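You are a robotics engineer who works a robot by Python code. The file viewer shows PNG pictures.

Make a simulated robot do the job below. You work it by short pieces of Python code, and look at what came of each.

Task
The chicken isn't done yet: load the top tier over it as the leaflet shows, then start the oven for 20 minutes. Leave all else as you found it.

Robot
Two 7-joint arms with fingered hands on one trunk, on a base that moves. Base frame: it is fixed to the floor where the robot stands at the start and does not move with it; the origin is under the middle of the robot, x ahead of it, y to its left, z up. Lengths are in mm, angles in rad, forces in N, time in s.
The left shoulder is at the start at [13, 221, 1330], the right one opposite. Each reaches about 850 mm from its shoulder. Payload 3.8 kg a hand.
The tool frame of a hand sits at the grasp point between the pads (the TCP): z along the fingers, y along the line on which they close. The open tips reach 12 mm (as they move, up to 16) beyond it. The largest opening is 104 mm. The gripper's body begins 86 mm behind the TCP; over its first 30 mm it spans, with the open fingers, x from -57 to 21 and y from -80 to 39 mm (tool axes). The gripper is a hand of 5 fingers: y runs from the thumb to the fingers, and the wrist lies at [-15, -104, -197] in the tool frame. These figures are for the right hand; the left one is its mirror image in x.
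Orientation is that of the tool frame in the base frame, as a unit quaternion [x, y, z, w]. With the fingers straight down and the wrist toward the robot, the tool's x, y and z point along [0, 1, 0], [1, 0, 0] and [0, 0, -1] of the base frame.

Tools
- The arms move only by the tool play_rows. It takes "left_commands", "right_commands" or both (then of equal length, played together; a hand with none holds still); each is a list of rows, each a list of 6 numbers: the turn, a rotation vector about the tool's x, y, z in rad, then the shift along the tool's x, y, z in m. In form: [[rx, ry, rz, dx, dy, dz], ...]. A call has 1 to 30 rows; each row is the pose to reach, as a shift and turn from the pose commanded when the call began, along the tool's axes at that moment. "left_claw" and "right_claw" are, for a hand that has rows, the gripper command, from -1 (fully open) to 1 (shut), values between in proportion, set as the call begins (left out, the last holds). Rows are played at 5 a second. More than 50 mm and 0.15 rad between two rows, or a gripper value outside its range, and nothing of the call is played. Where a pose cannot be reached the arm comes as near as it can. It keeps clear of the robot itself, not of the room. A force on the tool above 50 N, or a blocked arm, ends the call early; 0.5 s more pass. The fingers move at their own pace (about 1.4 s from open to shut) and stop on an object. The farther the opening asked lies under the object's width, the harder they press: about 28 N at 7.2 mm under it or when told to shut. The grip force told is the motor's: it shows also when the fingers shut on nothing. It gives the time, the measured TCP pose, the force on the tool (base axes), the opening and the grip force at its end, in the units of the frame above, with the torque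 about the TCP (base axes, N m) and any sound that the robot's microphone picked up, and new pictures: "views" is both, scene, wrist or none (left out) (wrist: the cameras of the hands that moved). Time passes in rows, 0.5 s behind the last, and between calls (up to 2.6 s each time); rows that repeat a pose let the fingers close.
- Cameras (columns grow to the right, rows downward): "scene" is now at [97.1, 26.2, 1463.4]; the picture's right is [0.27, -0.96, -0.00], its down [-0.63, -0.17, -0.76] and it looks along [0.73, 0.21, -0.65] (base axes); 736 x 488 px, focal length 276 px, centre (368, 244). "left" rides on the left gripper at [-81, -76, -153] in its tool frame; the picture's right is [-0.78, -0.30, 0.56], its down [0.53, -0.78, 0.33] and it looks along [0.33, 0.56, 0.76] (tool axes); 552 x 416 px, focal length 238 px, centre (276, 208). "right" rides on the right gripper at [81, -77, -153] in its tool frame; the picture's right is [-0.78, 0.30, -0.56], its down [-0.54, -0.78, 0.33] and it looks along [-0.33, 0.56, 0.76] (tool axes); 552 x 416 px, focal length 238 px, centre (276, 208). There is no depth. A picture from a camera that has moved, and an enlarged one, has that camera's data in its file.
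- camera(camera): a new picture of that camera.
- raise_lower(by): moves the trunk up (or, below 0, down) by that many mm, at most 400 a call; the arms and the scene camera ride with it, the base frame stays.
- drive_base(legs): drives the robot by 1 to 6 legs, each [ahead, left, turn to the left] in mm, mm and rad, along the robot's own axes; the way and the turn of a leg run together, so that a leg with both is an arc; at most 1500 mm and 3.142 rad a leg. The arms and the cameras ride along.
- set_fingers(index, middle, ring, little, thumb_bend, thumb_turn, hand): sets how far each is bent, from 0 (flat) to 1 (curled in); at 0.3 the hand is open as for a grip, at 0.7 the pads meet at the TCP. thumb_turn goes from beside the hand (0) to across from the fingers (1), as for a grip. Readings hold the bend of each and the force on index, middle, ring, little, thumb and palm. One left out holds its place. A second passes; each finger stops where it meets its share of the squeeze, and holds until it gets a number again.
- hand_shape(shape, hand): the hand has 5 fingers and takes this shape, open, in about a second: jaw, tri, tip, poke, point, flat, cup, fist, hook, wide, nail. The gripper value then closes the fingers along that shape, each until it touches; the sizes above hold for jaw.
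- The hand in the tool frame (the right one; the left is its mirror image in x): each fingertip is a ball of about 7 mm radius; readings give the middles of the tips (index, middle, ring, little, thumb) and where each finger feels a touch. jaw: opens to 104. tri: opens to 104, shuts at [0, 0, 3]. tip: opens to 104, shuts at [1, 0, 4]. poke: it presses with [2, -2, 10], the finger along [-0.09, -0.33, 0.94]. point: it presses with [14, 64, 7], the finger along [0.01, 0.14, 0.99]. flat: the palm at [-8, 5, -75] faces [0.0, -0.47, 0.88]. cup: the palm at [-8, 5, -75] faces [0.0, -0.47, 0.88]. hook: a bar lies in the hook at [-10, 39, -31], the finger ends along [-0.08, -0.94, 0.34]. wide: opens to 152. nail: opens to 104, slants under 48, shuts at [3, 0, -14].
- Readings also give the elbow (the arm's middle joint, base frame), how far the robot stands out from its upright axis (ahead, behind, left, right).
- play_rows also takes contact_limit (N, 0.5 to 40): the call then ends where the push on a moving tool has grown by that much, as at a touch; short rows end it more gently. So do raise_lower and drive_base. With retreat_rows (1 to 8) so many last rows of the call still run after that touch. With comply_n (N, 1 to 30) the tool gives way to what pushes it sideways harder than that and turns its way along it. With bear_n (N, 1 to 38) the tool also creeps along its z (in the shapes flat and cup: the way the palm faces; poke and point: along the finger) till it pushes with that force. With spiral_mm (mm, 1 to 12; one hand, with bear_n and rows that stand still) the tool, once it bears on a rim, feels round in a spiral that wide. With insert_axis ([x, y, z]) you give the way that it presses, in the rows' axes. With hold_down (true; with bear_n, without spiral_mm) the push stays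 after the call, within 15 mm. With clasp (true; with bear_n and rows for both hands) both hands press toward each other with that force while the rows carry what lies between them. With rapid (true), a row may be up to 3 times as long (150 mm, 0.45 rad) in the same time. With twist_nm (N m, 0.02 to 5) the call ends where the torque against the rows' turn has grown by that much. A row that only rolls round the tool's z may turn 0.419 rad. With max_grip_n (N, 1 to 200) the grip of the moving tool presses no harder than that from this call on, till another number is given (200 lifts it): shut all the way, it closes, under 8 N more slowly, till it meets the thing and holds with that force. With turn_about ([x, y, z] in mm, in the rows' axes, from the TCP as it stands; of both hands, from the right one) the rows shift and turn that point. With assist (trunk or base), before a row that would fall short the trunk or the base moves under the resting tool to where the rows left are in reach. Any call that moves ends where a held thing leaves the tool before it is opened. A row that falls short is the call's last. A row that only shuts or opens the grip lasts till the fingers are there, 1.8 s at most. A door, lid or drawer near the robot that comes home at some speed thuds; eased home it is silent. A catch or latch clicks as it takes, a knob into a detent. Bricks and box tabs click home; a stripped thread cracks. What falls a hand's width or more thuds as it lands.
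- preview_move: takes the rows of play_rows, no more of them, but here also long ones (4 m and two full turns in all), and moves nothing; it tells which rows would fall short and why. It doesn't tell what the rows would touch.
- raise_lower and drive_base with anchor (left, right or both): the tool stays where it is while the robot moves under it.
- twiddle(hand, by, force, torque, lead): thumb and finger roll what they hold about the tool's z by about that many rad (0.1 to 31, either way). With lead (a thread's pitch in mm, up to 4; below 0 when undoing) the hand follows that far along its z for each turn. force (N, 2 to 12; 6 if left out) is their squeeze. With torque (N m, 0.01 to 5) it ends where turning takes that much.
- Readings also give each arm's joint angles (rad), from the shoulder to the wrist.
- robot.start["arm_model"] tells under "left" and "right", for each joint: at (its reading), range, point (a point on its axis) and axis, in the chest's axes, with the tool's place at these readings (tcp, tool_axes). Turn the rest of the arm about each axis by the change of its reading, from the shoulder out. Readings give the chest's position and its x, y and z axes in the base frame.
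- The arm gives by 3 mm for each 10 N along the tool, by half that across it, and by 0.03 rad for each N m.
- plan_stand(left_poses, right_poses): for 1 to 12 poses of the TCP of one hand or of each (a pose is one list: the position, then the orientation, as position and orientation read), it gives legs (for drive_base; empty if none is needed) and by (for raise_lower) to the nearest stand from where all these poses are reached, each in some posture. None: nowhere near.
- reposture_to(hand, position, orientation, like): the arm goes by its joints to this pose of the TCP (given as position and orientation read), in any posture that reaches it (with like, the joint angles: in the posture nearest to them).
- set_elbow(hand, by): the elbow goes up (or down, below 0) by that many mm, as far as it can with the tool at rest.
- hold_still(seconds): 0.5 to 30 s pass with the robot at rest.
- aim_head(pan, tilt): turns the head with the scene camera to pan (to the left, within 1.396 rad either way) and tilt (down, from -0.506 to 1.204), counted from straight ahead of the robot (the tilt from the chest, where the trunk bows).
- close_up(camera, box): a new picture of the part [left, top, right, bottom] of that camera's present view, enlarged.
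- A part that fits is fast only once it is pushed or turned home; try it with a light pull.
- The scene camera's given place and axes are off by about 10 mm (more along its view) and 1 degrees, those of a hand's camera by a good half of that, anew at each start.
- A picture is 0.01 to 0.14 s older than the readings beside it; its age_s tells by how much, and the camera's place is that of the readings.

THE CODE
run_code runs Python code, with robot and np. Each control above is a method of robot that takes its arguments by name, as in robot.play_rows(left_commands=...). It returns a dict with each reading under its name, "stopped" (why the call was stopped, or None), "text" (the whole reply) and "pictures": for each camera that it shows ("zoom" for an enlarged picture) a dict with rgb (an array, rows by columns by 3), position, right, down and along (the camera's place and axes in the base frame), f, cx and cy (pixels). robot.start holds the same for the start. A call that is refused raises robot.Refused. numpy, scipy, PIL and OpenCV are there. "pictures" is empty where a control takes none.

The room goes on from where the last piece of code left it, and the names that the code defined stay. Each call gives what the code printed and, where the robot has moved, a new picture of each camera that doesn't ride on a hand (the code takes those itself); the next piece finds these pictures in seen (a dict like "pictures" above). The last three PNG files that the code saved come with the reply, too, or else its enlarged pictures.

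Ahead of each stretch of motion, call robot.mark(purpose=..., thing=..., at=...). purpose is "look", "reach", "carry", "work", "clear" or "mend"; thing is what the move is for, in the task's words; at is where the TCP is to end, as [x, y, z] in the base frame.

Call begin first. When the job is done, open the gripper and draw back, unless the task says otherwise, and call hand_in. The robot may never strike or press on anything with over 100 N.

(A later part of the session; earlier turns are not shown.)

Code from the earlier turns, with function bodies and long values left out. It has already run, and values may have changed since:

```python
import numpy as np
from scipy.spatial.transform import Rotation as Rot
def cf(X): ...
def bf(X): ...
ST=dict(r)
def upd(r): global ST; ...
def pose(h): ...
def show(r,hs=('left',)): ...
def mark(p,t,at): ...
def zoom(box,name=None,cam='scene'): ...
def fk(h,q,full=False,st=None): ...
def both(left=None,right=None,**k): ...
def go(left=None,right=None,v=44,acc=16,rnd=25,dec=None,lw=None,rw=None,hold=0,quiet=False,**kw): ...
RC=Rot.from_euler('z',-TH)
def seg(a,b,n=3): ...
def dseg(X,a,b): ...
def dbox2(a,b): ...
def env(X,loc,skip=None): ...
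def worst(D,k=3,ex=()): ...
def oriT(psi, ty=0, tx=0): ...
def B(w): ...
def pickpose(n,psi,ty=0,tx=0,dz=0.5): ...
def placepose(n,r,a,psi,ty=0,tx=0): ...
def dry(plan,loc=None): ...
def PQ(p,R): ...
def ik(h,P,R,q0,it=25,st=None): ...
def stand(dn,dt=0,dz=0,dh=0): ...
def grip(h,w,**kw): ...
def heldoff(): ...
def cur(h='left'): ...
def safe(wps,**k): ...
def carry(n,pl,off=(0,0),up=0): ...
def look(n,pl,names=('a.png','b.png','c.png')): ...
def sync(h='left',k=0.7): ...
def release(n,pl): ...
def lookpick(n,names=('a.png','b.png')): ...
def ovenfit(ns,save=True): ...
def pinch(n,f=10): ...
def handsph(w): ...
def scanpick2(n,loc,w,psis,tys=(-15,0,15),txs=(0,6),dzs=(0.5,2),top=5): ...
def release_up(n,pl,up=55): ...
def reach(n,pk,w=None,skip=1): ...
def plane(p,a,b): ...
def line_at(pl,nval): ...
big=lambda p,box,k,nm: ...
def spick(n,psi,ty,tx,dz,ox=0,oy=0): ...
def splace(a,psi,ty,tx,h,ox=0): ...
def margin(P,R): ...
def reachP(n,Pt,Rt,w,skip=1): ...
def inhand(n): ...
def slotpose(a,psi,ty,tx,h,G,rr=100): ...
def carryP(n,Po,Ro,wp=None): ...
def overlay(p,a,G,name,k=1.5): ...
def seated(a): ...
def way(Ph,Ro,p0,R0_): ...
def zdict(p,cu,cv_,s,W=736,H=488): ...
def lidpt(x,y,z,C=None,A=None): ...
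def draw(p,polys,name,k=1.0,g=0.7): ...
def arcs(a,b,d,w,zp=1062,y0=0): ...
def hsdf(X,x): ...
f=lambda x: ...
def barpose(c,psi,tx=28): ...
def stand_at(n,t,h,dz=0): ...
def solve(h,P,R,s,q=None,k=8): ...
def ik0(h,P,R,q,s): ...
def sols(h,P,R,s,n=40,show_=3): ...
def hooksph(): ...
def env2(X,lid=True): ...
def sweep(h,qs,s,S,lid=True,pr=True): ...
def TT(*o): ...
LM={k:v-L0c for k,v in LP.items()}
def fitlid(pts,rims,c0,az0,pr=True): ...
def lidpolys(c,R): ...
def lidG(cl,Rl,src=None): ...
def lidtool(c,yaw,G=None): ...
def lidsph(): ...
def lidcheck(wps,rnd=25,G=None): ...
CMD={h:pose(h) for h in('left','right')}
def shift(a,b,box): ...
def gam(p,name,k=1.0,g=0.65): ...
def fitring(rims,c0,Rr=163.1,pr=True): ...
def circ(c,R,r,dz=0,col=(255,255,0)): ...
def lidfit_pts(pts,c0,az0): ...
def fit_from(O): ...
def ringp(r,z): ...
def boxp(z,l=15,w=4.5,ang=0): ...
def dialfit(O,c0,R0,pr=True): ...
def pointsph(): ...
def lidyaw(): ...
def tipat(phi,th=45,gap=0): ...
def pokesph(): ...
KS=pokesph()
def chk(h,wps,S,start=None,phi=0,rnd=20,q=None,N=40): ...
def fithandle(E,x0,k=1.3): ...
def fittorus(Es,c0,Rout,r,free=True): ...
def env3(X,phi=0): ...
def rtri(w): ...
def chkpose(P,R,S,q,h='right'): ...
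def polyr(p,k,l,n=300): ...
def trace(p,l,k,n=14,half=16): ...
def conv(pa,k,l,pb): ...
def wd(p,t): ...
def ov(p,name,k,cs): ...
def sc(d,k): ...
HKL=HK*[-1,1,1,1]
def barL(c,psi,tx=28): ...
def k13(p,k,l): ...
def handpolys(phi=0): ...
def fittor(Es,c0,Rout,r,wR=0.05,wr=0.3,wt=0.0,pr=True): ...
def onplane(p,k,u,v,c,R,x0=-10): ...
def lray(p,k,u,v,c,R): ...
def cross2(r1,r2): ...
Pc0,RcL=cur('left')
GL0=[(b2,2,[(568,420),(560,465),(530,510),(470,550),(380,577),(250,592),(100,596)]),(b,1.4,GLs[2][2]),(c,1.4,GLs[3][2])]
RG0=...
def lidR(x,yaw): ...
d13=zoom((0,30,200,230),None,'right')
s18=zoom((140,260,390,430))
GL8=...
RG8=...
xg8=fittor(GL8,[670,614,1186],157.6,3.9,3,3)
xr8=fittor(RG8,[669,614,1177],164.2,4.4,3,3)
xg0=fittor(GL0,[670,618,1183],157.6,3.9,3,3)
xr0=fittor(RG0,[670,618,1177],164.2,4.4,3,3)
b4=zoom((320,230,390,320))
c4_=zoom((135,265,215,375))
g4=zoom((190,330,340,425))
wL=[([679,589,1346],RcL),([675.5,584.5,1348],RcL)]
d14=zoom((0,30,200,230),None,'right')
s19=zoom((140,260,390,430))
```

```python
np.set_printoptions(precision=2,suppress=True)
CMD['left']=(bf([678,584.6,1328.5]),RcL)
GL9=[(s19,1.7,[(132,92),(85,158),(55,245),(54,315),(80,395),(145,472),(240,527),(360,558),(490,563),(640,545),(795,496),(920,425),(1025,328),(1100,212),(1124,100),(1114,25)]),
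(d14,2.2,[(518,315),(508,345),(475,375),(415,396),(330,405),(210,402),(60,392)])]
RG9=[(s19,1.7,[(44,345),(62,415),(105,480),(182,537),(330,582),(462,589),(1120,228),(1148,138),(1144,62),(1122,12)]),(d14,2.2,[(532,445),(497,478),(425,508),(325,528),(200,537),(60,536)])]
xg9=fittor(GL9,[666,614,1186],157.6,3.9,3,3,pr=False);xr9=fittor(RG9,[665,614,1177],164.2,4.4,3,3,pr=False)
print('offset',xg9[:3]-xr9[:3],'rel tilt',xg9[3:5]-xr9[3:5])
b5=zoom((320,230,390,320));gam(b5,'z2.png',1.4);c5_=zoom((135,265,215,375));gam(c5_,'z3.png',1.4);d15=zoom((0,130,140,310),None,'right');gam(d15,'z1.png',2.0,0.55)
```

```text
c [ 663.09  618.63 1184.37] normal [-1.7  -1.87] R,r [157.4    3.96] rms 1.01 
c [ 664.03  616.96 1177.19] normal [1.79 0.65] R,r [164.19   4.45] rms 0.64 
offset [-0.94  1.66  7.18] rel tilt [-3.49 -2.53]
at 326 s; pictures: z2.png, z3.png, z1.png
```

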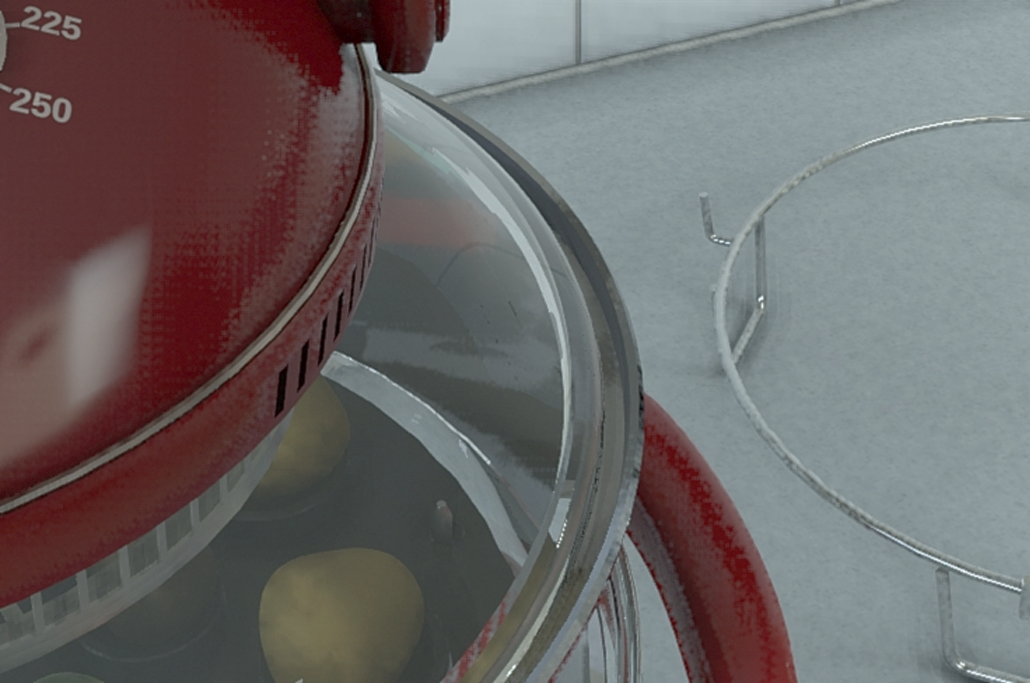

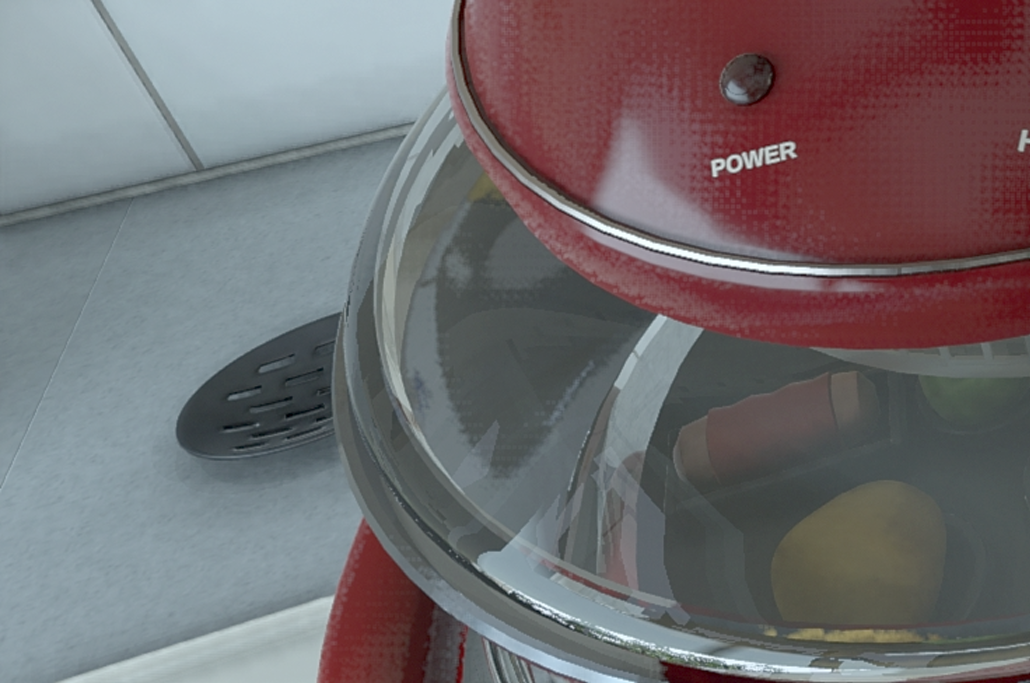

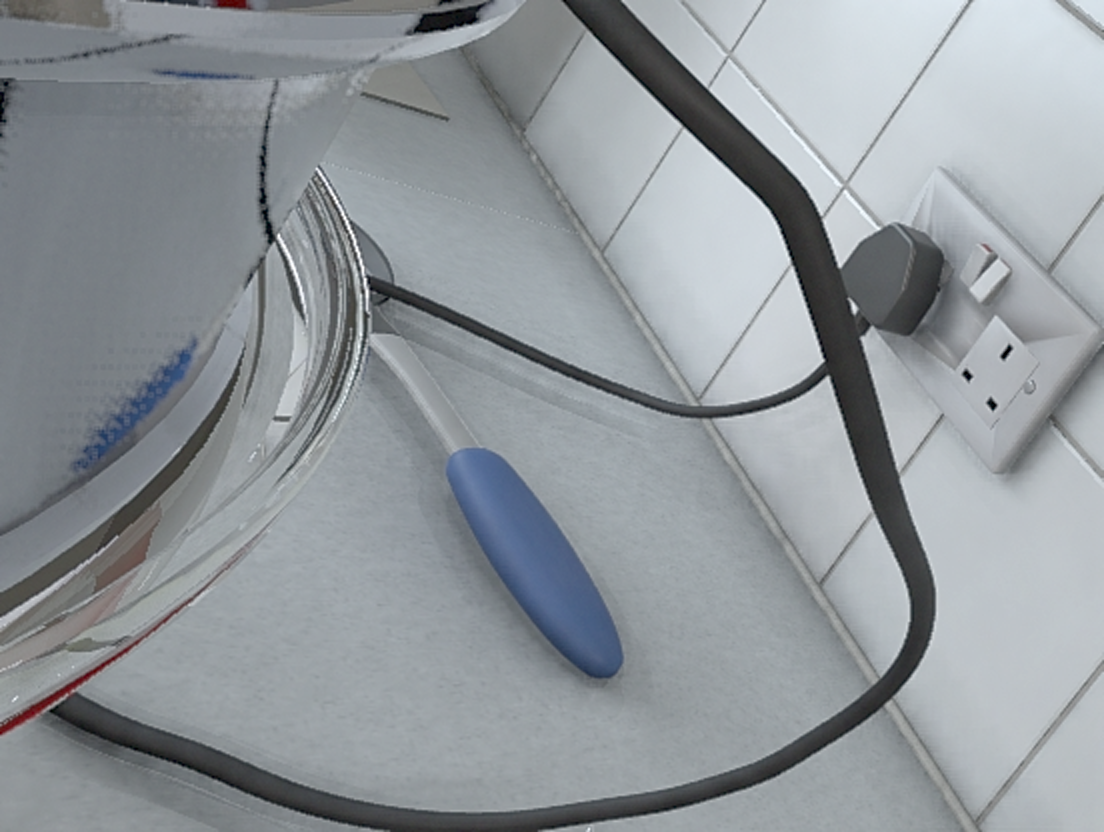

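```python
np.set_printoptions(precision=1,suppress=True)
tg=np.array([689.5,586.5,1328.5])
mark('mend','oven lid and ring',bf(tg))
r=go(left=B([(tg,RcL)]),v=3,acc=2,hold=1);CMD['left']=(bf(tg),RcL)
d16=zoom((0,30,200,230),None,'right');gam(d16,'z1.png',2.2,0.55)
s20=zoom((140,260,390,430));gam(s20,'z2.png',1.7,0.65)
```

```text
left err [-7.1 -1.6  7.4] ang 0.012
t 327.5 stopped: None
left cf [ 682.4  584.9 1335.9] psi -19.7 tilt 28.6 F [-3.4, -1.3, -5.0] T [-1.27, 0.0, 0.02] w 0.9 ff [13.4, 10.8, 10.8, 8.1, 36.2, 0.0] elb [ 432.2  981.9 1454.2] q [2.042, 0.457, -1.672, 1.885, 0.901, -1.091, 1.368]
  > left_touch: [[-8.8, -2.7, -59.4], [10.3, -1.6, -63.4], [24.9, -5.6, -67.0], [43.8, -5.0, -61.9], [-21.3, -8.4, -71.8]]
at 327 s; pictures: scene, z1.png, z2.png
```

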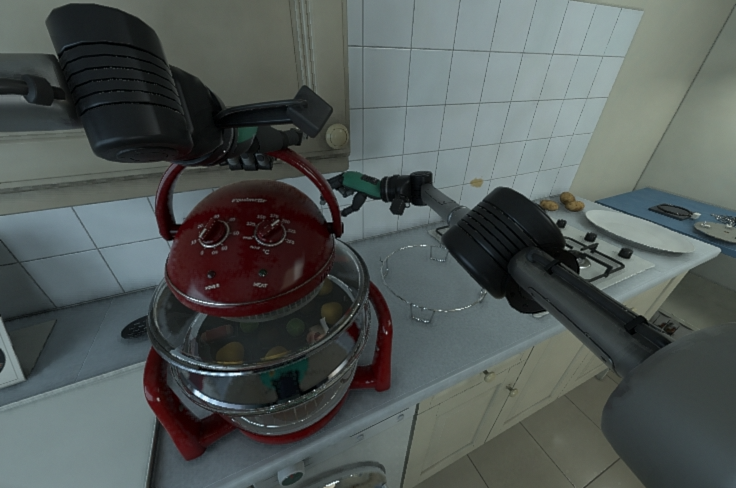

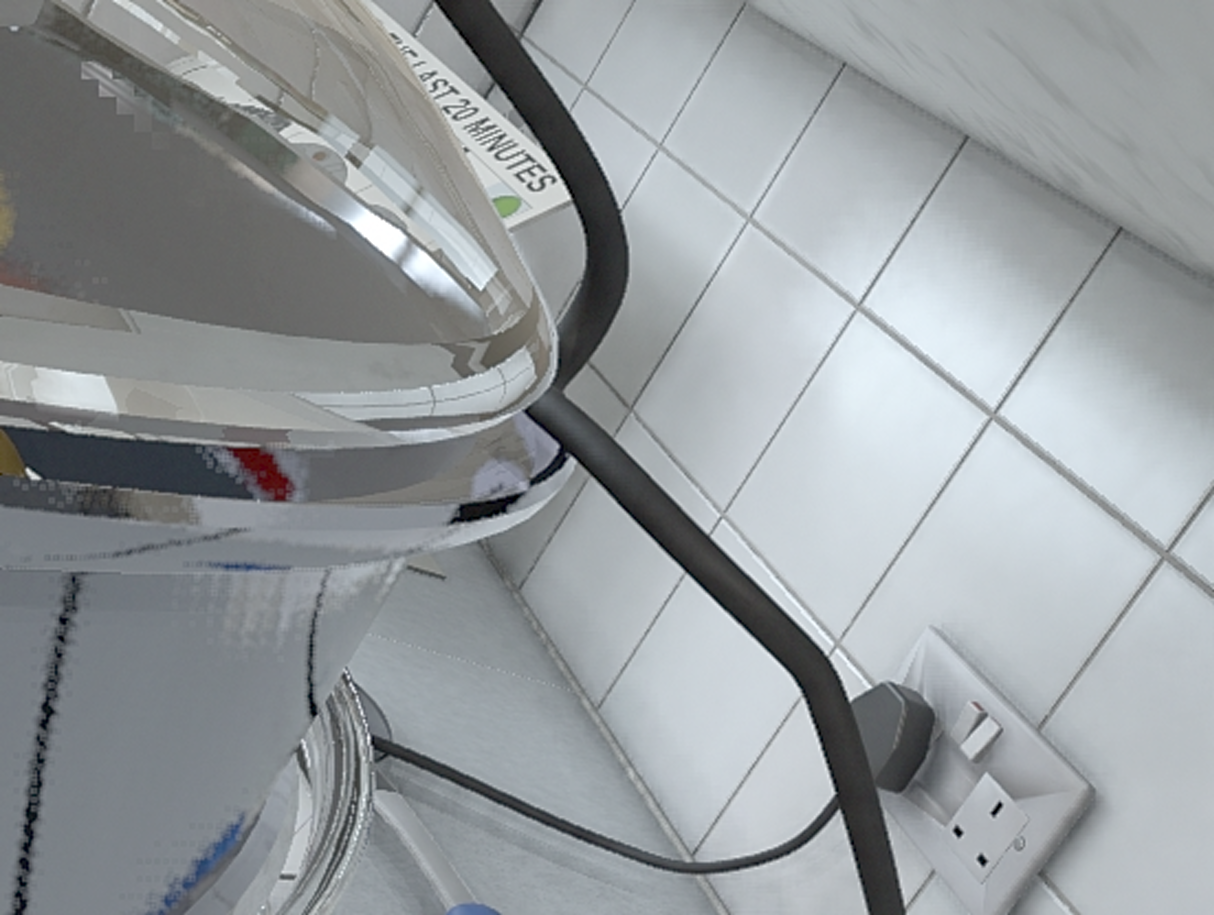

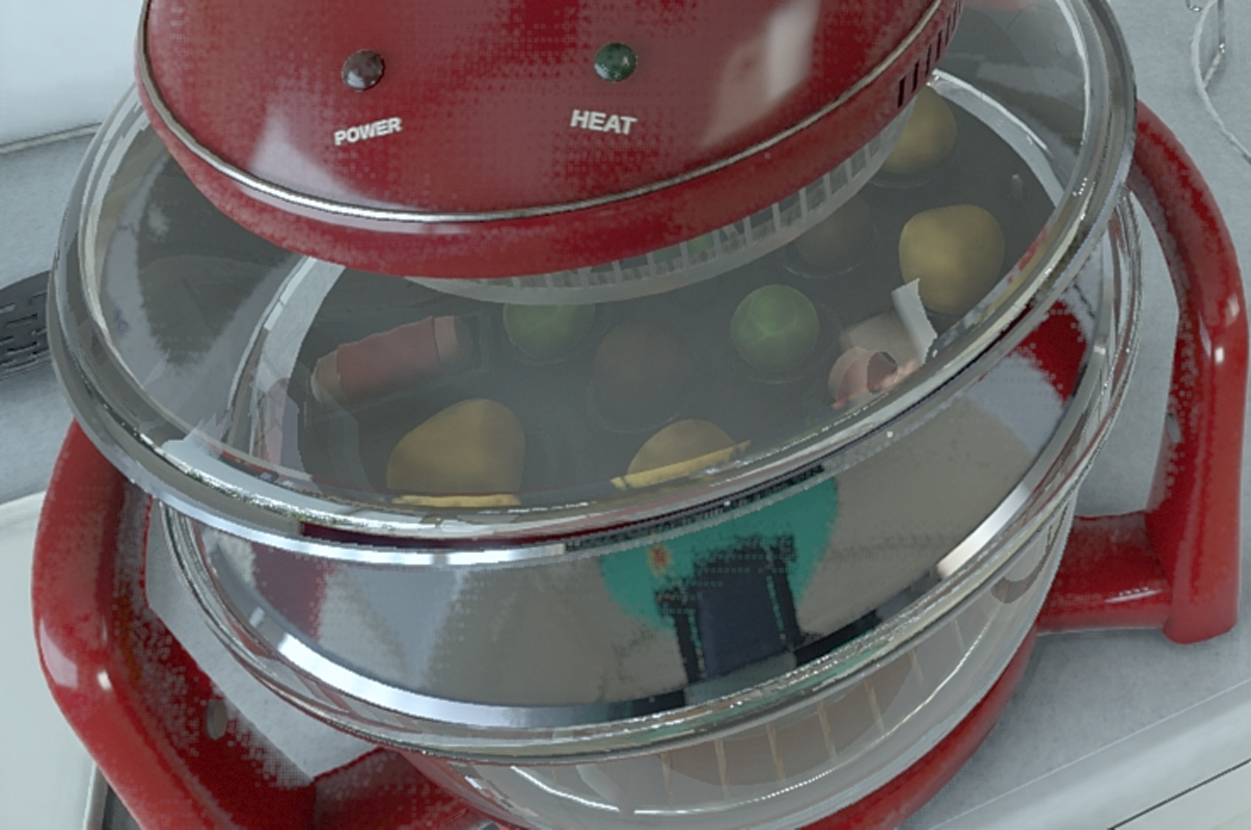

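```python
tg=np.array([686,588,1329.5]);tg2=np.array([686,589,1341])
mark('clear','oven lid',bf(tg2))
c1_=both(left=B([(tg,RcL)]),v=3,acc=3)['left_commands'];c2_=both(left=B([(tg2,RcL)]),v=50,acc=50)['left_commands'][-1]
a_=np.array(c1_[-1]);b_=np.array(c2_)
rows=c1_+[c1_[-1]]*(4-len(c1_))+[(a_+(b_-a_)*s).tolist() for s in(0.3,0.7,1)]
r=upd(robot.play_rows(left_commands=rows,left_claw=-1));show(r,['left']);CMD['left']=(bf(tg2),RcL);print(r['left_fingertips'])
d17=zoom((0,30,200,230),None,'right');gam(d17,'z1.png',2.2,0.55)
s21=zoom((140,260,390,430));gam(s21,'z2.png',1.7,0.65)
```

```text
t 332.3 stopped: None
left cf [ 687.2  588.1 1342.3] psi -19.9 tilt 29.5 F [-0.4, -0.5, 0.5] T [-0.02, 0.02, -0.01] w 39.9 ff [0.0, 0.1, 0.0, 0.0, 0.0, 0.1] elb [ 431.1  982.2 1457.6] q [2.04, 0.459, -1.663, 1.883, 0.883, -1.107, 1.354]
[[-7.9, 32.8, -16.7], [10.3, 36.8, -10.5], [28.8, 30.4, -15.0], [46.5, 21.9, -29.1], [-49.6, 48.1, -42.1]]
at 332 s; pictures: scene, z1.png, z2.png
```

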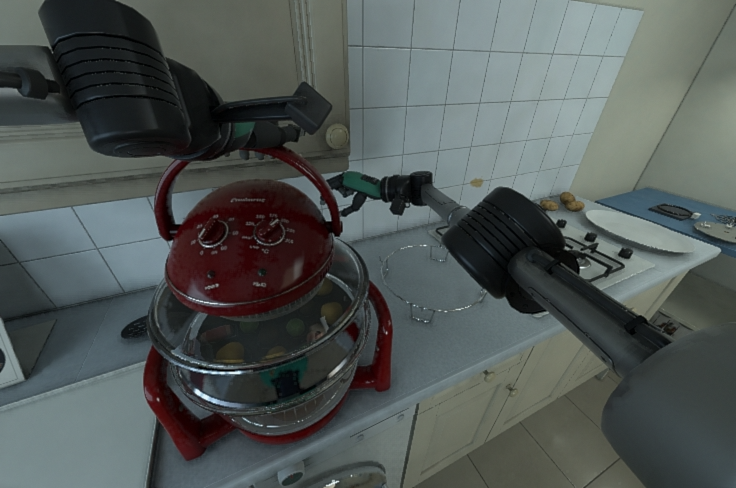

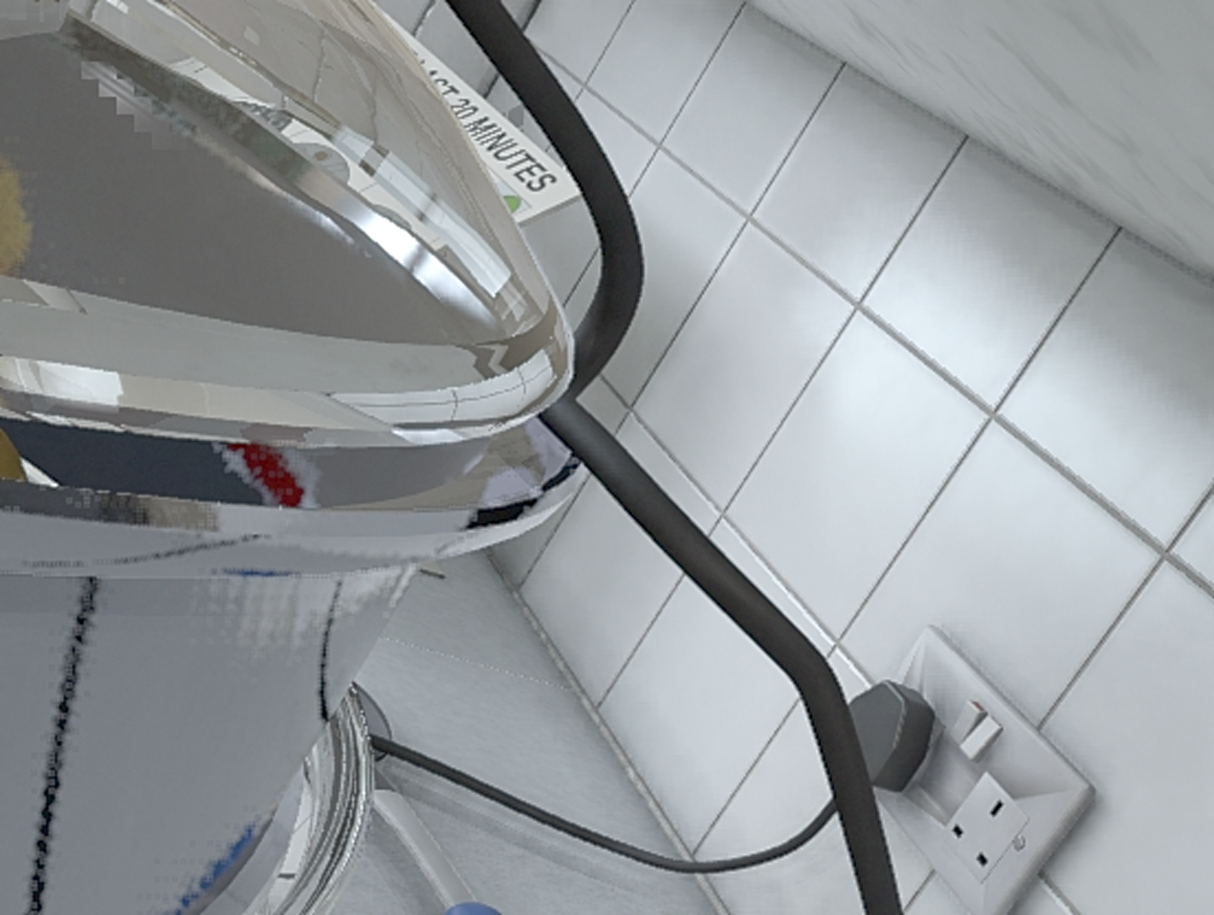

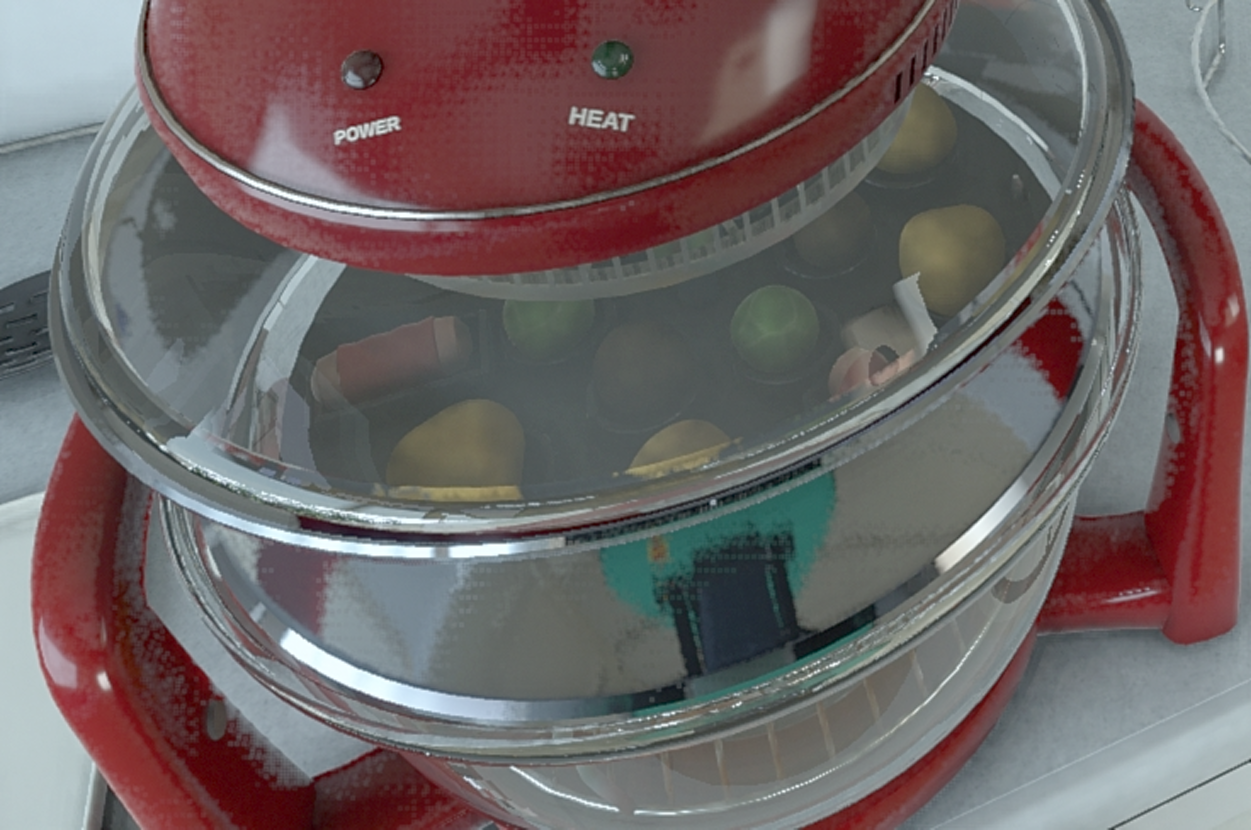

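```python
np.set_printoptions(precision=2,suppress=True)
b6=zoom((320,230,390,320));gam(b6,'z2.png',1.4);c6_=zoom((135,265,215,375));gam(c6_,'z3.png',1.4);g6=zoom((190,330,340,425));gam(g6,'z1.png',1.4)
GLa=[(s21,1.7,[(135,85),(90,148),(60,230),(58,295),(84,372),(146,448),(238,502),(358,531),(488,536),(638,517),(788,470),(910,403),(1012,310),(1085,200),(1108,95),(1098,20)]),
(d17,2.2,[(575,355),(565,387),(530,415),(470,437),(380,448),(240,443),(60,425)])]
RGa=[(s21,1.7,[(52,330),(70,398),(112,460),(188,513),(335,553),(462,559),(1108,215),(1134,125),(1128,52),(1108,5)]),(d17,2.2,[(586,478),(548,515),(478,546),(378,567),(240,577),(60,575)])]
xga=fittor(GLa,[670,618,1186],157.6,3.9,3,3,pr=False);xra=fittor(RGa,[670,618,1177],164.2,4.4,3,3,pr=False)
print('offset',xga[:3]-xra[:3],'rel tilt',xga[3:5]-xra[3:5])
```

```text
c [ 673.18  619.88 1182.01] normal [-2.5  -1.37] R,r [157.63   3.95] rms 0.60 
c [ 673.01  617.58 1175.74] normal [0.84 0.13] R,r [164.31   4.43] rms 0.48 
offset [0.18 2.3  6.28] rel tilt [-3.34 -1.5 ]
at 332 s; pictures: z2.png, z3.png, z1.png
```

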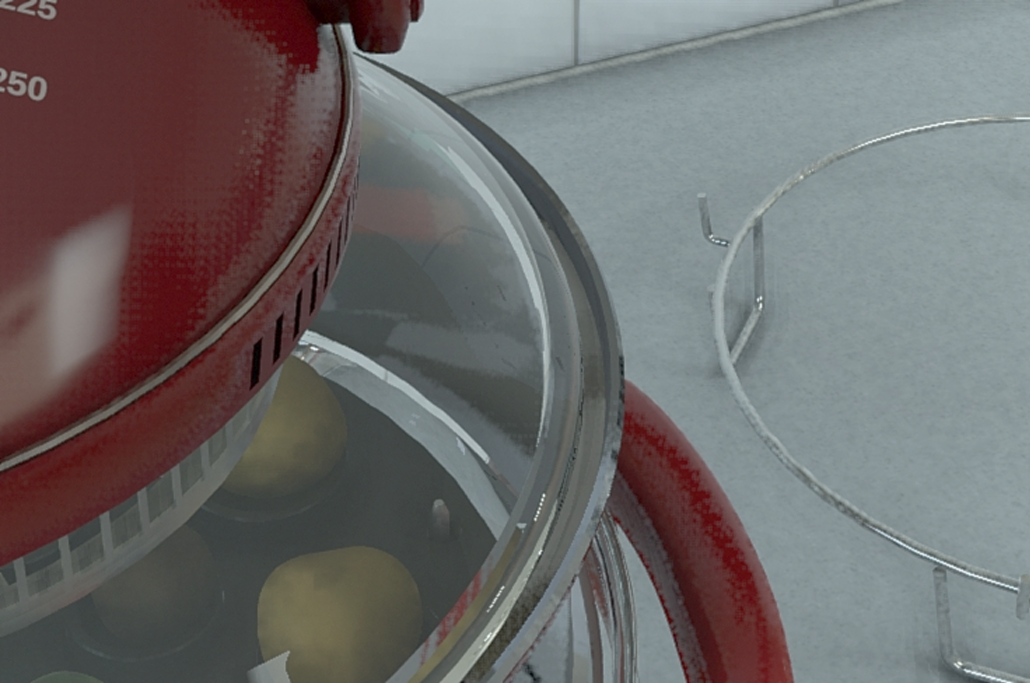

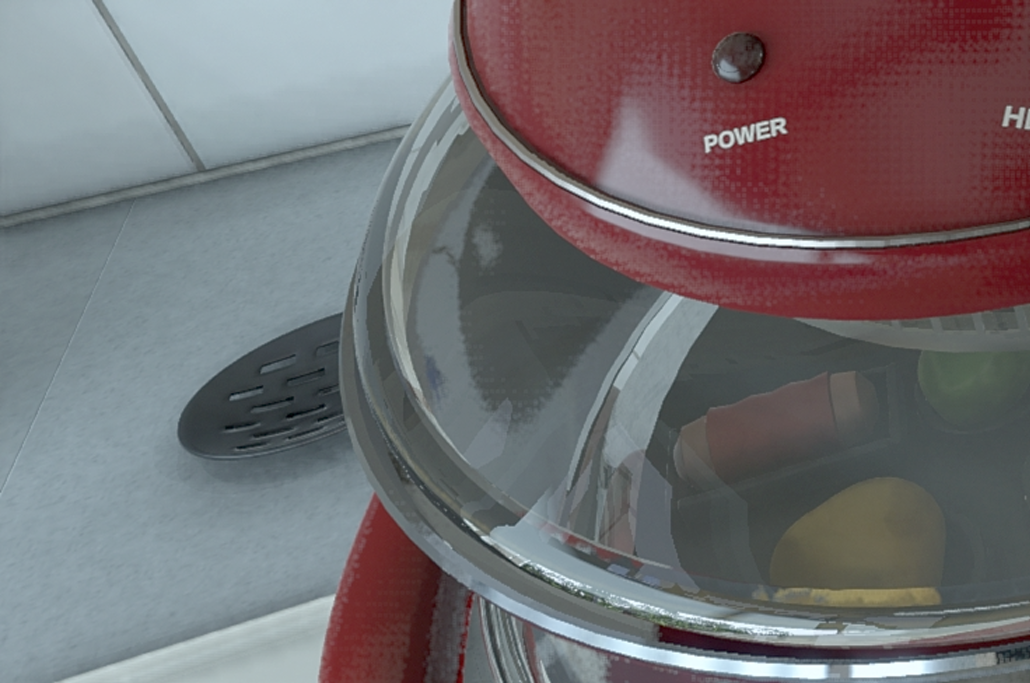

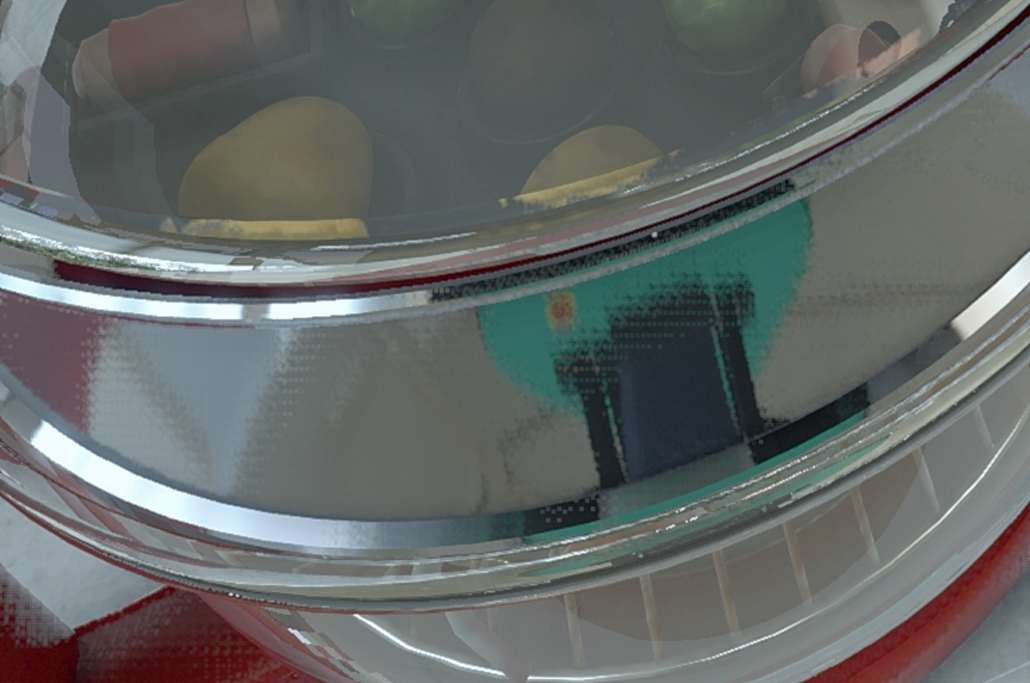

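```python
s22=zoom((150,130,360,310));gam(s22,'z1.png',1.6,0.7);l8=zoom((165,170,475,416),None,'left');gam(l8,'z2.png',2.0,0.7)
```

```text
at 332 s; pictures: z1.png, z2.png
```

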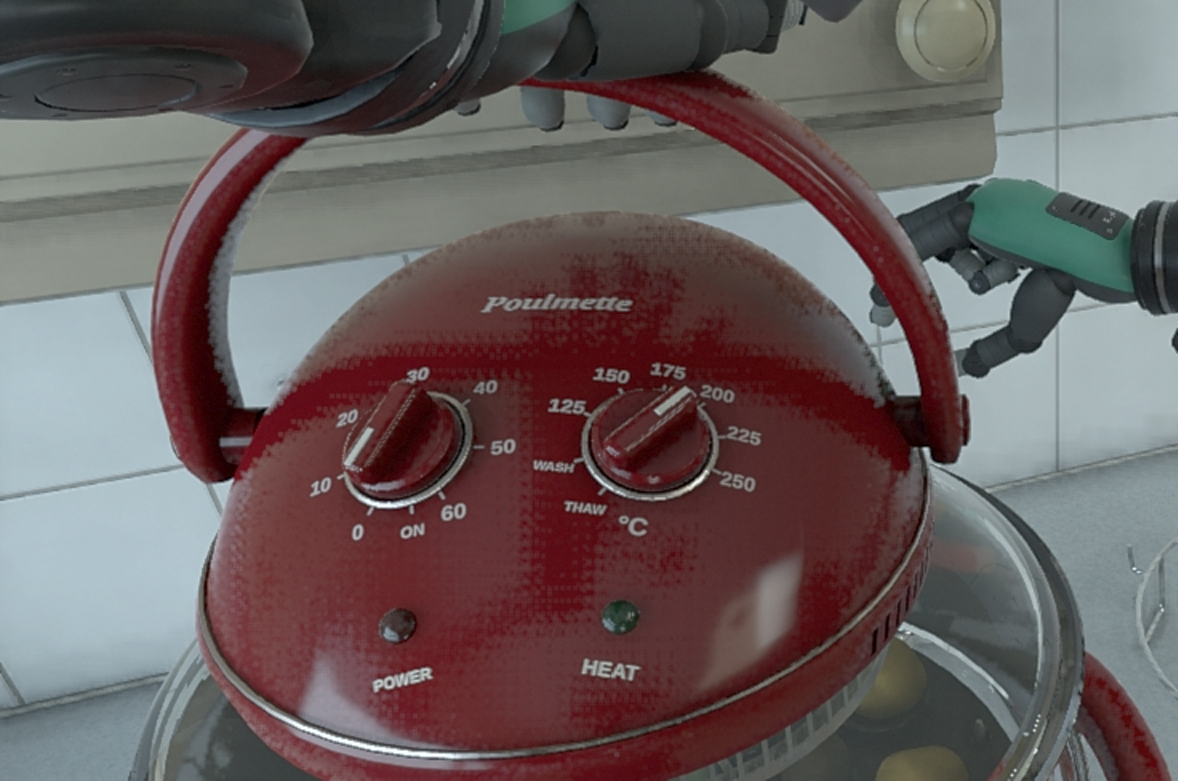

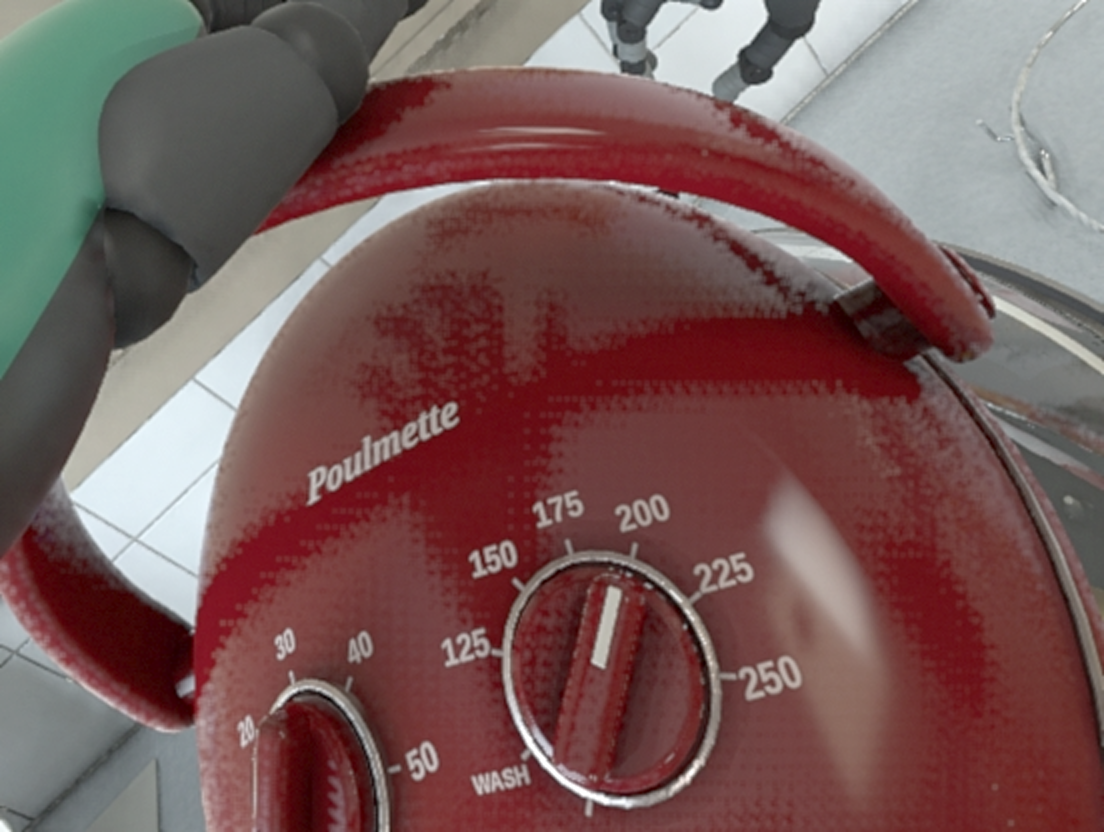

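```python
cl,Rl=fitlid([(s22,sc(dict(led=(398,625),led2=(620,617),L0=(357,532),L10=(320,487),L20=(347,418),L30=(417,374),L40=(486,387),L50=(503,446),L60=(454,513),temp=(650,443)),1.6)),
 (l8,sc(dict(L30=(285,645),L40=(360,648),L50=(422,761),temp=(612,678)),2.0))],[],[673,620,1184],-108)
E=[k13(s22,1.6,[(153,340),(163,260),(200,180),(240,135),(760,95),(830,148),(895,222),(940,305),(214,330),(224,255),(258,185),(300,140),(680,122),(760,165),(850,245),(905,330)]),
k13(l8,2,[(400,78),(480,68),(570,70),(680,88),(780,122),(860,178),(920,232),(290,220),(380,193),(480,179),(580,180),(680,196),(770,222),(10,600),(70,665),(140,718),(75,515),(140,595)])]
xf=fithandle(E,[667,617,-106,-2,1277,115,119])
print('caps by lid fit',cl+Rl.apply(LM['cap']),cl+Rl.apply(LM['cap']*[-1,1,1]))
Rh=Rot.from_euler('z',xf[2],degrees=True);Hc=np.array([xf[0],xf[1],xf[4]])
def tipat(phi,th=43,gap=0):
    x=xf[5]*np.sin(np.radians(th));r=xf[6]*np.cos(np.radians(th));f=np.radians(phi);o=20.2+gap
    return Hc+Rh.apply([x,r*np.sin(f)-o*np.cos(f),r*np.cos(f)+o*np.sin(f)])
print([tipat(p).round(1).tolist() for p in(0,45,90)])
# clearance of the handle itself to the cupboard over the sweep
for ph in(40,50,60,70,80,90,100):
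    f=np.radians(ph);X=np.array([Hc+Rh.apply([(xf[5]+5.6)*np.cos(t),(xf[6]+5.6)*np.sin(t)*np.sin(f)+s*np.cos(f),(xf[6]+5.6)*np.sin(t)*np.cos(f)-s*np.sin(f)]) for t in np.linspace(0,np.pi,60) for s in(-11,0,11)])
    print(ph,round(env(X,{})['cup'].min(),1),end=' | ')
```

```text
lid [ 679.47  621.22 1187.14] az -107.7 normal deg [-4.68 -2.84] res [-0.08 -1.2   0.01  1.07  1.05  0.2  -0.18 -0.68 -0.56 -0.63 -0.3   0.17 -0.71 -0.09 -0.15 -0.07  0.49 -0.25 -0.72 -0.66  1.36  0.46  0.95  0.62  1.38 -0.24
 -1.08  0.2 ]
[ 669.07  618.93 -105.39   -2.46 1275.81  115.25  120.4 ] res [-1.58 -1.59 -1.37 -1.45 -0.16 -0.38 -0.44  0.12 -1.51 -1.02 -0.62 -0.53  0.63  0.68  0.56 -0.09  0.91  0.91  0.52  0.36  0.8   0.09  0.68 -0.73 -0.66 -0.22
  0.49  1.3   1.33  0.13 -0.87 -0.01 -0.8  -0.67  0.22  0.72]
caps by lid fit [ 702.56  732.6  1289.72] [ 630.33  503.83 1272.38]
[[628.7, 548.5, 1363.9], [694.5, 530.4, 1352.4], [733.1, 519.8, 1296.0]]
40 25.2 | 50 12.7 | 60 8.2 | 70 8.5 | 80 7.5 | 90 11.7 | 100 30.6 |
at 332 s; pictures: none, as the robot has not moved
```

```python
np.set_printoptions(precision=1,suppress=True)
xf[2]=-106.3;xf[0]=668;Rh=Rot.from_euler('z',xf[2],degrees=True);Hc=np.array([xf[0],xf[1],xf[4]-2])
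cl=np.array([675,620.5,1184.]);Rl=Rot.from_rotvec([1.8,-3.2,0],degrees=True)*Rot.from_euler('z',-107.3,degrees=True)
CMD['left']=pose('left');CMD['right']=pose('right')
KTIP=np.array([1.5,0.8,3.5]);Rp=oriT(14,0,27)
def tcp_for(tip,R=None): return tip-(RC*(R or Rp)).apply(KTIP)
Ppre=tcp_for(tipat(-2,43,14));print(Ppre)
wR=[([800,400,1205],oriT(42,0,38)),([665,420,1300],oriT(28,0,32)),([600,515,1362],oriT(17,0,28)),(Ppre,Rp)]
qR=chk('right',wR,KS,rnd=22,N=60)
for ph in(0,30,60,88):
    print(ph,chkpose(tcp_for(tipat(ph)),Rp,np.delete(KS,6,0),qR).replace('handle','h0'))
ftL=np.array(ST['left_fingertips']);HKL2=np.r_[HKL,np.c_[ftL,[8]*5]]
wL=[([686,590,1395],oriT(-20,0,29)),([650,640,1418],oriT(-26,0,27)),([560,810,1370],oriT(-44,0,20)),([565,880,1230],oriT(-55,0,15))]
qL=chk('left',wL,HKL2[np.r_[0:20,29:43]],rnd=15,N=80)
c_=both(left=B(wL),right=B(wR),v=42,acc=12,rnd=18);print(len(c_['left_commands']),robot.preview_move(**c_)['text'][:120])
```

```text
[ 608.3  551.9 1363.4]
handle 13.7 cup 15.3 dome 45.8 cap 47.4 knob 51.9 mg 0.00 e 1231.7 [1.77, 1.05, -1.19, 2.33, 1.05, -1.34, 1.08]
0 h0 2.2 dome 59.3 knob 68.7 cap 87.1 ck 105.1 mg 0.23 e 0 [1.76, 1.05, -1.2, 2.28, 1.04, -1.31, 1.05]
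30 h0 7.2 dome 56.0 ck 59.7 knob 81.5 cap 84.1 mg 0.37 e 0 [1.73, 1.02, -1.23, 2.14, 1.02, -1.22, 0.95]
60 h0 5.0 ck 17.9 dome 36.6 cup 47.1 cap 65.1 mg 0.46 e 0 [1.67, 1.01, -1.27, 2.05, 0.96, -1.12, 0.9]
88 h0 3.7 ck 8.2 dome 9.2 cup 27.0 cap 45.2 mg 0.50 e 0 [1.6, 1.02, -1.31, 2.02, 0.88, -1.02, 0.92]
handle 9.3 cup 36.7 dome 40.1 knob 74.0 glass 79.9 mg 0.27 e 0.2 [1.81, 1.6, -1.62, 2.19, 2.04, -0.89, -0.46]
15 right hand would fall short: row 1, 2, 3, 4, 5, 6, 7, 8, 9, 10, 11, 12, 13, 14, 15 (row 1: joint 4 at its end (1 is at t
at 332 s; pictures: scene
```

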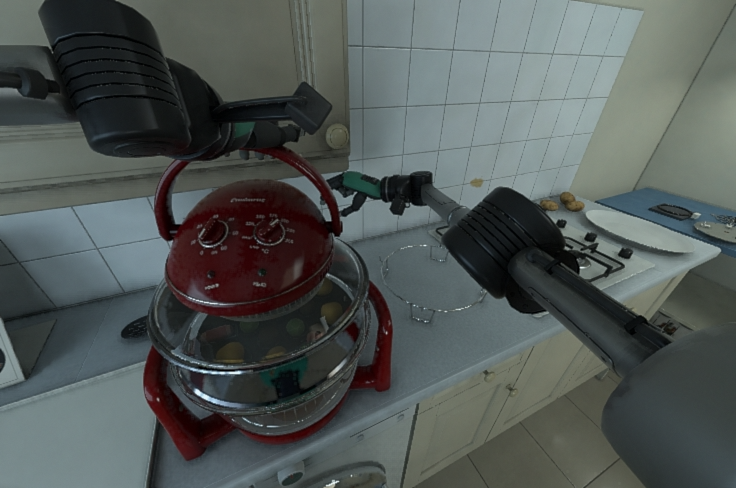

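```python
print(robot.preview_move(**c_)['text'])
print(ST['right_joint angles'],cf(ST['right_position']),cf(ST['right_elbow']),ST['chest position'],ST['robot x, y, heading'])
for w in ([([870,425,1185],oriT(48,0,43))],[([870,425,1185],oriT(48,0,43)),([800,400,1205],oriT(42,0,38))]):
    print(robot.preview_move(**both(right=B(w)))['text'][:500])
```

```text
right hand would fall short: row 1, 2, 3, 4, 5, 6, 7, 8, 9, 10, 11, 12, 13, 14, 15 (row 1: joint 4 at its end (1 is at the shoulder); short by 4.0 mm and 0.0 rad; another posture of the arm reaches the last pose; with assist the robot looks for a place from which the rows are in reach)
left fingertips at the last pose, as now bent (base frame): [[308.0, 981.0, 1255.0], [323.0, 992.0, 1251.0], [330.0, 1011.0, 1253.0], [331.0, 1033.0, 1266.0], [288.0, 944.0, 1284.0]]
right fingertips at the last pose, as now bent (base frame): [[440.0, 720.0, 1371.0], [450.0, 704.0, 1371.0], [413.0, 664.0, 1410.0], [415.0, 651.0, 1416.0], [410.0, 691.0, 1351.0]]
[1.419, 0.295, -0.721, 0.042, 2.222, -1.122, -1.637] [ 902.9  436.2 1181.4] [ 469.1  369.7 1312.2] [-47.0, 672.2, 1334.8] [-19.8, 680.5, 0.286]
right hand would fall short: row 1, 2, 3 (row 1: joint 4 at its end (1 is at the shoulder); short by 6.0 mm and 0.0 rad; another posture of the arm reaches the last pose; with assist the robot looks for a place from which the rows are in reach)
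right fingertips at the last pose, as now bent (base frame): [[713.0, 675.0, 1197.0], [729.0, 667.0, 1197.0], [717.0, 605.0, 1221.0], [726.0, 595.0, 1225.0], [707.0, 641.0, 1167.0]]
right hand would fall short: row 1, 2, 3, 4, 5, 6 (row 1: joint 4 at its end (1 is at the shoulder); short by 5.0 mm and 0.0 rad; another posture of the arm reaches the last pose; with assist the robot looks for a place from which the rows are in reach)
right fingertips at the last pose, as now bent (base frame): [[656.0, 632.0, 1216.0], [671.0, 622.0, 1216.0], [654.0, 564.0, 1244.0], [662.0, 553.0, 1249.0], [645.0, 596.0, 1189.0]]
at 332 s; pictures: scene
```

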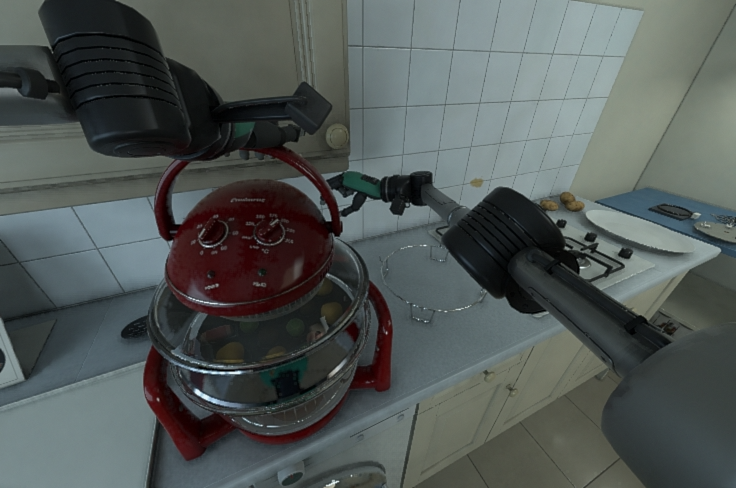

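```python
qa=np.array(ST['right_joint angles'])
def jsweep(qa,qb,S,n=40):
    DD={};tc=[]
    for s in np.linspace(0,1,n):
        P,R,J,_=fk('right',qa+(qb-qa)*s,True,ST);X=np.r_[RC.apply(S[:,:3]@R.T+P),RC.apply(np.array(seg(J[3],J[5],6)))];rr=np.r_[S[:,3],[65,55,45,42,42,50]]
        D=env3(X);D['ring']=dbox2(np.hypot(X[:,0]-671,X[:,1]-617)-166,X[:,2]-1184);D['top']=X[:,2]-960
        for k,v in D.items(): DD[k]=min(DD.get(k,999),float((v-rr).min()))
        tc.append(cf(P))
    print(worst(DD,5));print(np.array(tc)[::6].round().tolist())
for P_,R_ in(([770,390,1205],oriT(42,0,38)),([705,385,1250],oriT(35,0,35)),([690,390,1230],oriT(35,0,35))):
    qb,e=ik0('right',bf(P_),R_,np.array([0.8,1.2,-0.68,1.7,2.0,-0.55,-0.7]),ST);print(P_,qb.round(2).tolist(),e);jsweep(qa,qb,rtri(32))
print('fk err',cf(fk('right',qa,True,ST)[0])-cf(ST['right_position']))
```

```text
[770, 390, 1205] [0.81, 1.1, -0.66, 1.55, 2.06, -0.64, -0.84] 0.06924257366530327
cup 23.3 glass 62.6 ring 67.7 dome 80.6 ck 85.9
[[902.0, 435.0, 1181.0], [904.0, 404.0, 1183.0], [896.0, 378.0, 1187.0], [881.0, 360.0, 1192.0], [859.0, 353.0, 1199.0], [829.0, 359.0, 1204.0], [791.0, 377.0, 1206.0]]
[705, 385, 1250] [0.82, 1.43, -0.71, 1.91, 1.9, -0.48, -0.4] 0.2760550540259375
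cup 23.3 dome 71.9 glass 73.6 ck 77.7 ring 79.1
[[902.0, 435.0, 1181.0], [905.0, 380.0, 1196.0], [893.0, 336.0, 1214.0], [868.0, 309.0, 1233.0], [834.0, 304.0, 1249.0], [790.0, 322.0, 1258.0], [736.0, 360.0, 1256.0]]
[690, 390, 1230] [0.73, 1.5, -0.7, 1.98, 1.94, -0.39, -0.43] 0.36165683079207334
cup 23.3 glass 54.7 ring 64.9 dome 65.7 ck 93.9
[[902.0, 435.0, 1181.0], [905.0, 374.0, 1191.0], [892.0, 326.0, 1205.0], [866.0, 298.0, 1222.0], [829.0, 294.0, 1236.0], [782.0, 317.0, 1243.0], [724.0, 361.0, 1238.0]]
fk err [-0.8 -1.1 -0.5]
at 332 s; pictures: none, as the robot has not moved
```

```python
P_,R_=np.array([770,390,1205.]),oriT(42,0,38)
qb,e=ik0('right',bf(P_),R_,np.array([0.8,1.2,-0.68,1.7,2.0,-0.55,-0.7]),ST)
mark('reach','oven lid handle',bf(P_))
r=upd(robot.reposture_to(hand='right',position=bf(P_).tolist(),orientation=R_.as_quat().tolist(),like=qb.tolist()));show(r,['right','left'])
r=upd(robot.hand_shape(shape='poke',hand='right'));print(r['right_fingertips'])
CMD['right']=(bf(P_),R_);print(cf(pose('right')[0]))
wR=[([665,420,1300],oriT(28,0,32)),([600,515,1362],oriT(17,0,28)),(Ppre,Rp)]
qR=chk('right',wR,KS,rnd=18,N=60)
c_=both(left=B(wL),right=B(wR),v=42,acc=12,rnd=18);print(len(c_['left_commands']),robot.preview_move(**c_)['text'][:120])
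```

```text
t 335.0 stopped: None
right cf [ 769.9  390.1 1203.5] psi 41.8 tilt 38.2 F [0.1, 0.7, 0.7] T [0.02, -0.03, -0.01] w 31.6 ff [0.0, 0.0, 0.0, 0.0, 0.0, 0.0] elb [ 307.9  188.4 1245.9] q [0.799, 1.096, -0.654, 1.543, 2.061, -0.637, -0.85]
left cf [ 687.   588.2 1342.5] psi -19.9 tilt 29.5 F [0.8, 0.8, 1.0] T [-0.03, 0.03, 0.01] w 39.9 ff [0.0, 0.0, 0.1, 0.0, 0.0, 0.1] elb [ 431.1  982.2 1457.6] q [2.04, 0.459, -1.663, 1.885, 0.88, -1.107, 1.358]
[[1.4, 4.0, 3.8], [-8.8, -4.0, -41.4], [-24.5, -6.7, -52.4], [-38.0, -7.5, -55.9], [10.5, 1.4, -38.4]]
[ 770.3  390.1 1203.7]
handle 14.0 dome 45.8 cap 47.4 cup 49.9 knob 51.9 mg 0.14 e 0.3 [1.39, 0.92, -0.8, 2.33, 0.94, -1.52, 0.96]
15 every row is in reach
left fingertips at the last pose, as now bent (base frame): [[308.0, 981.0, 1255.0], [323.0, 992.0
at 337 s; pictures: scene
```

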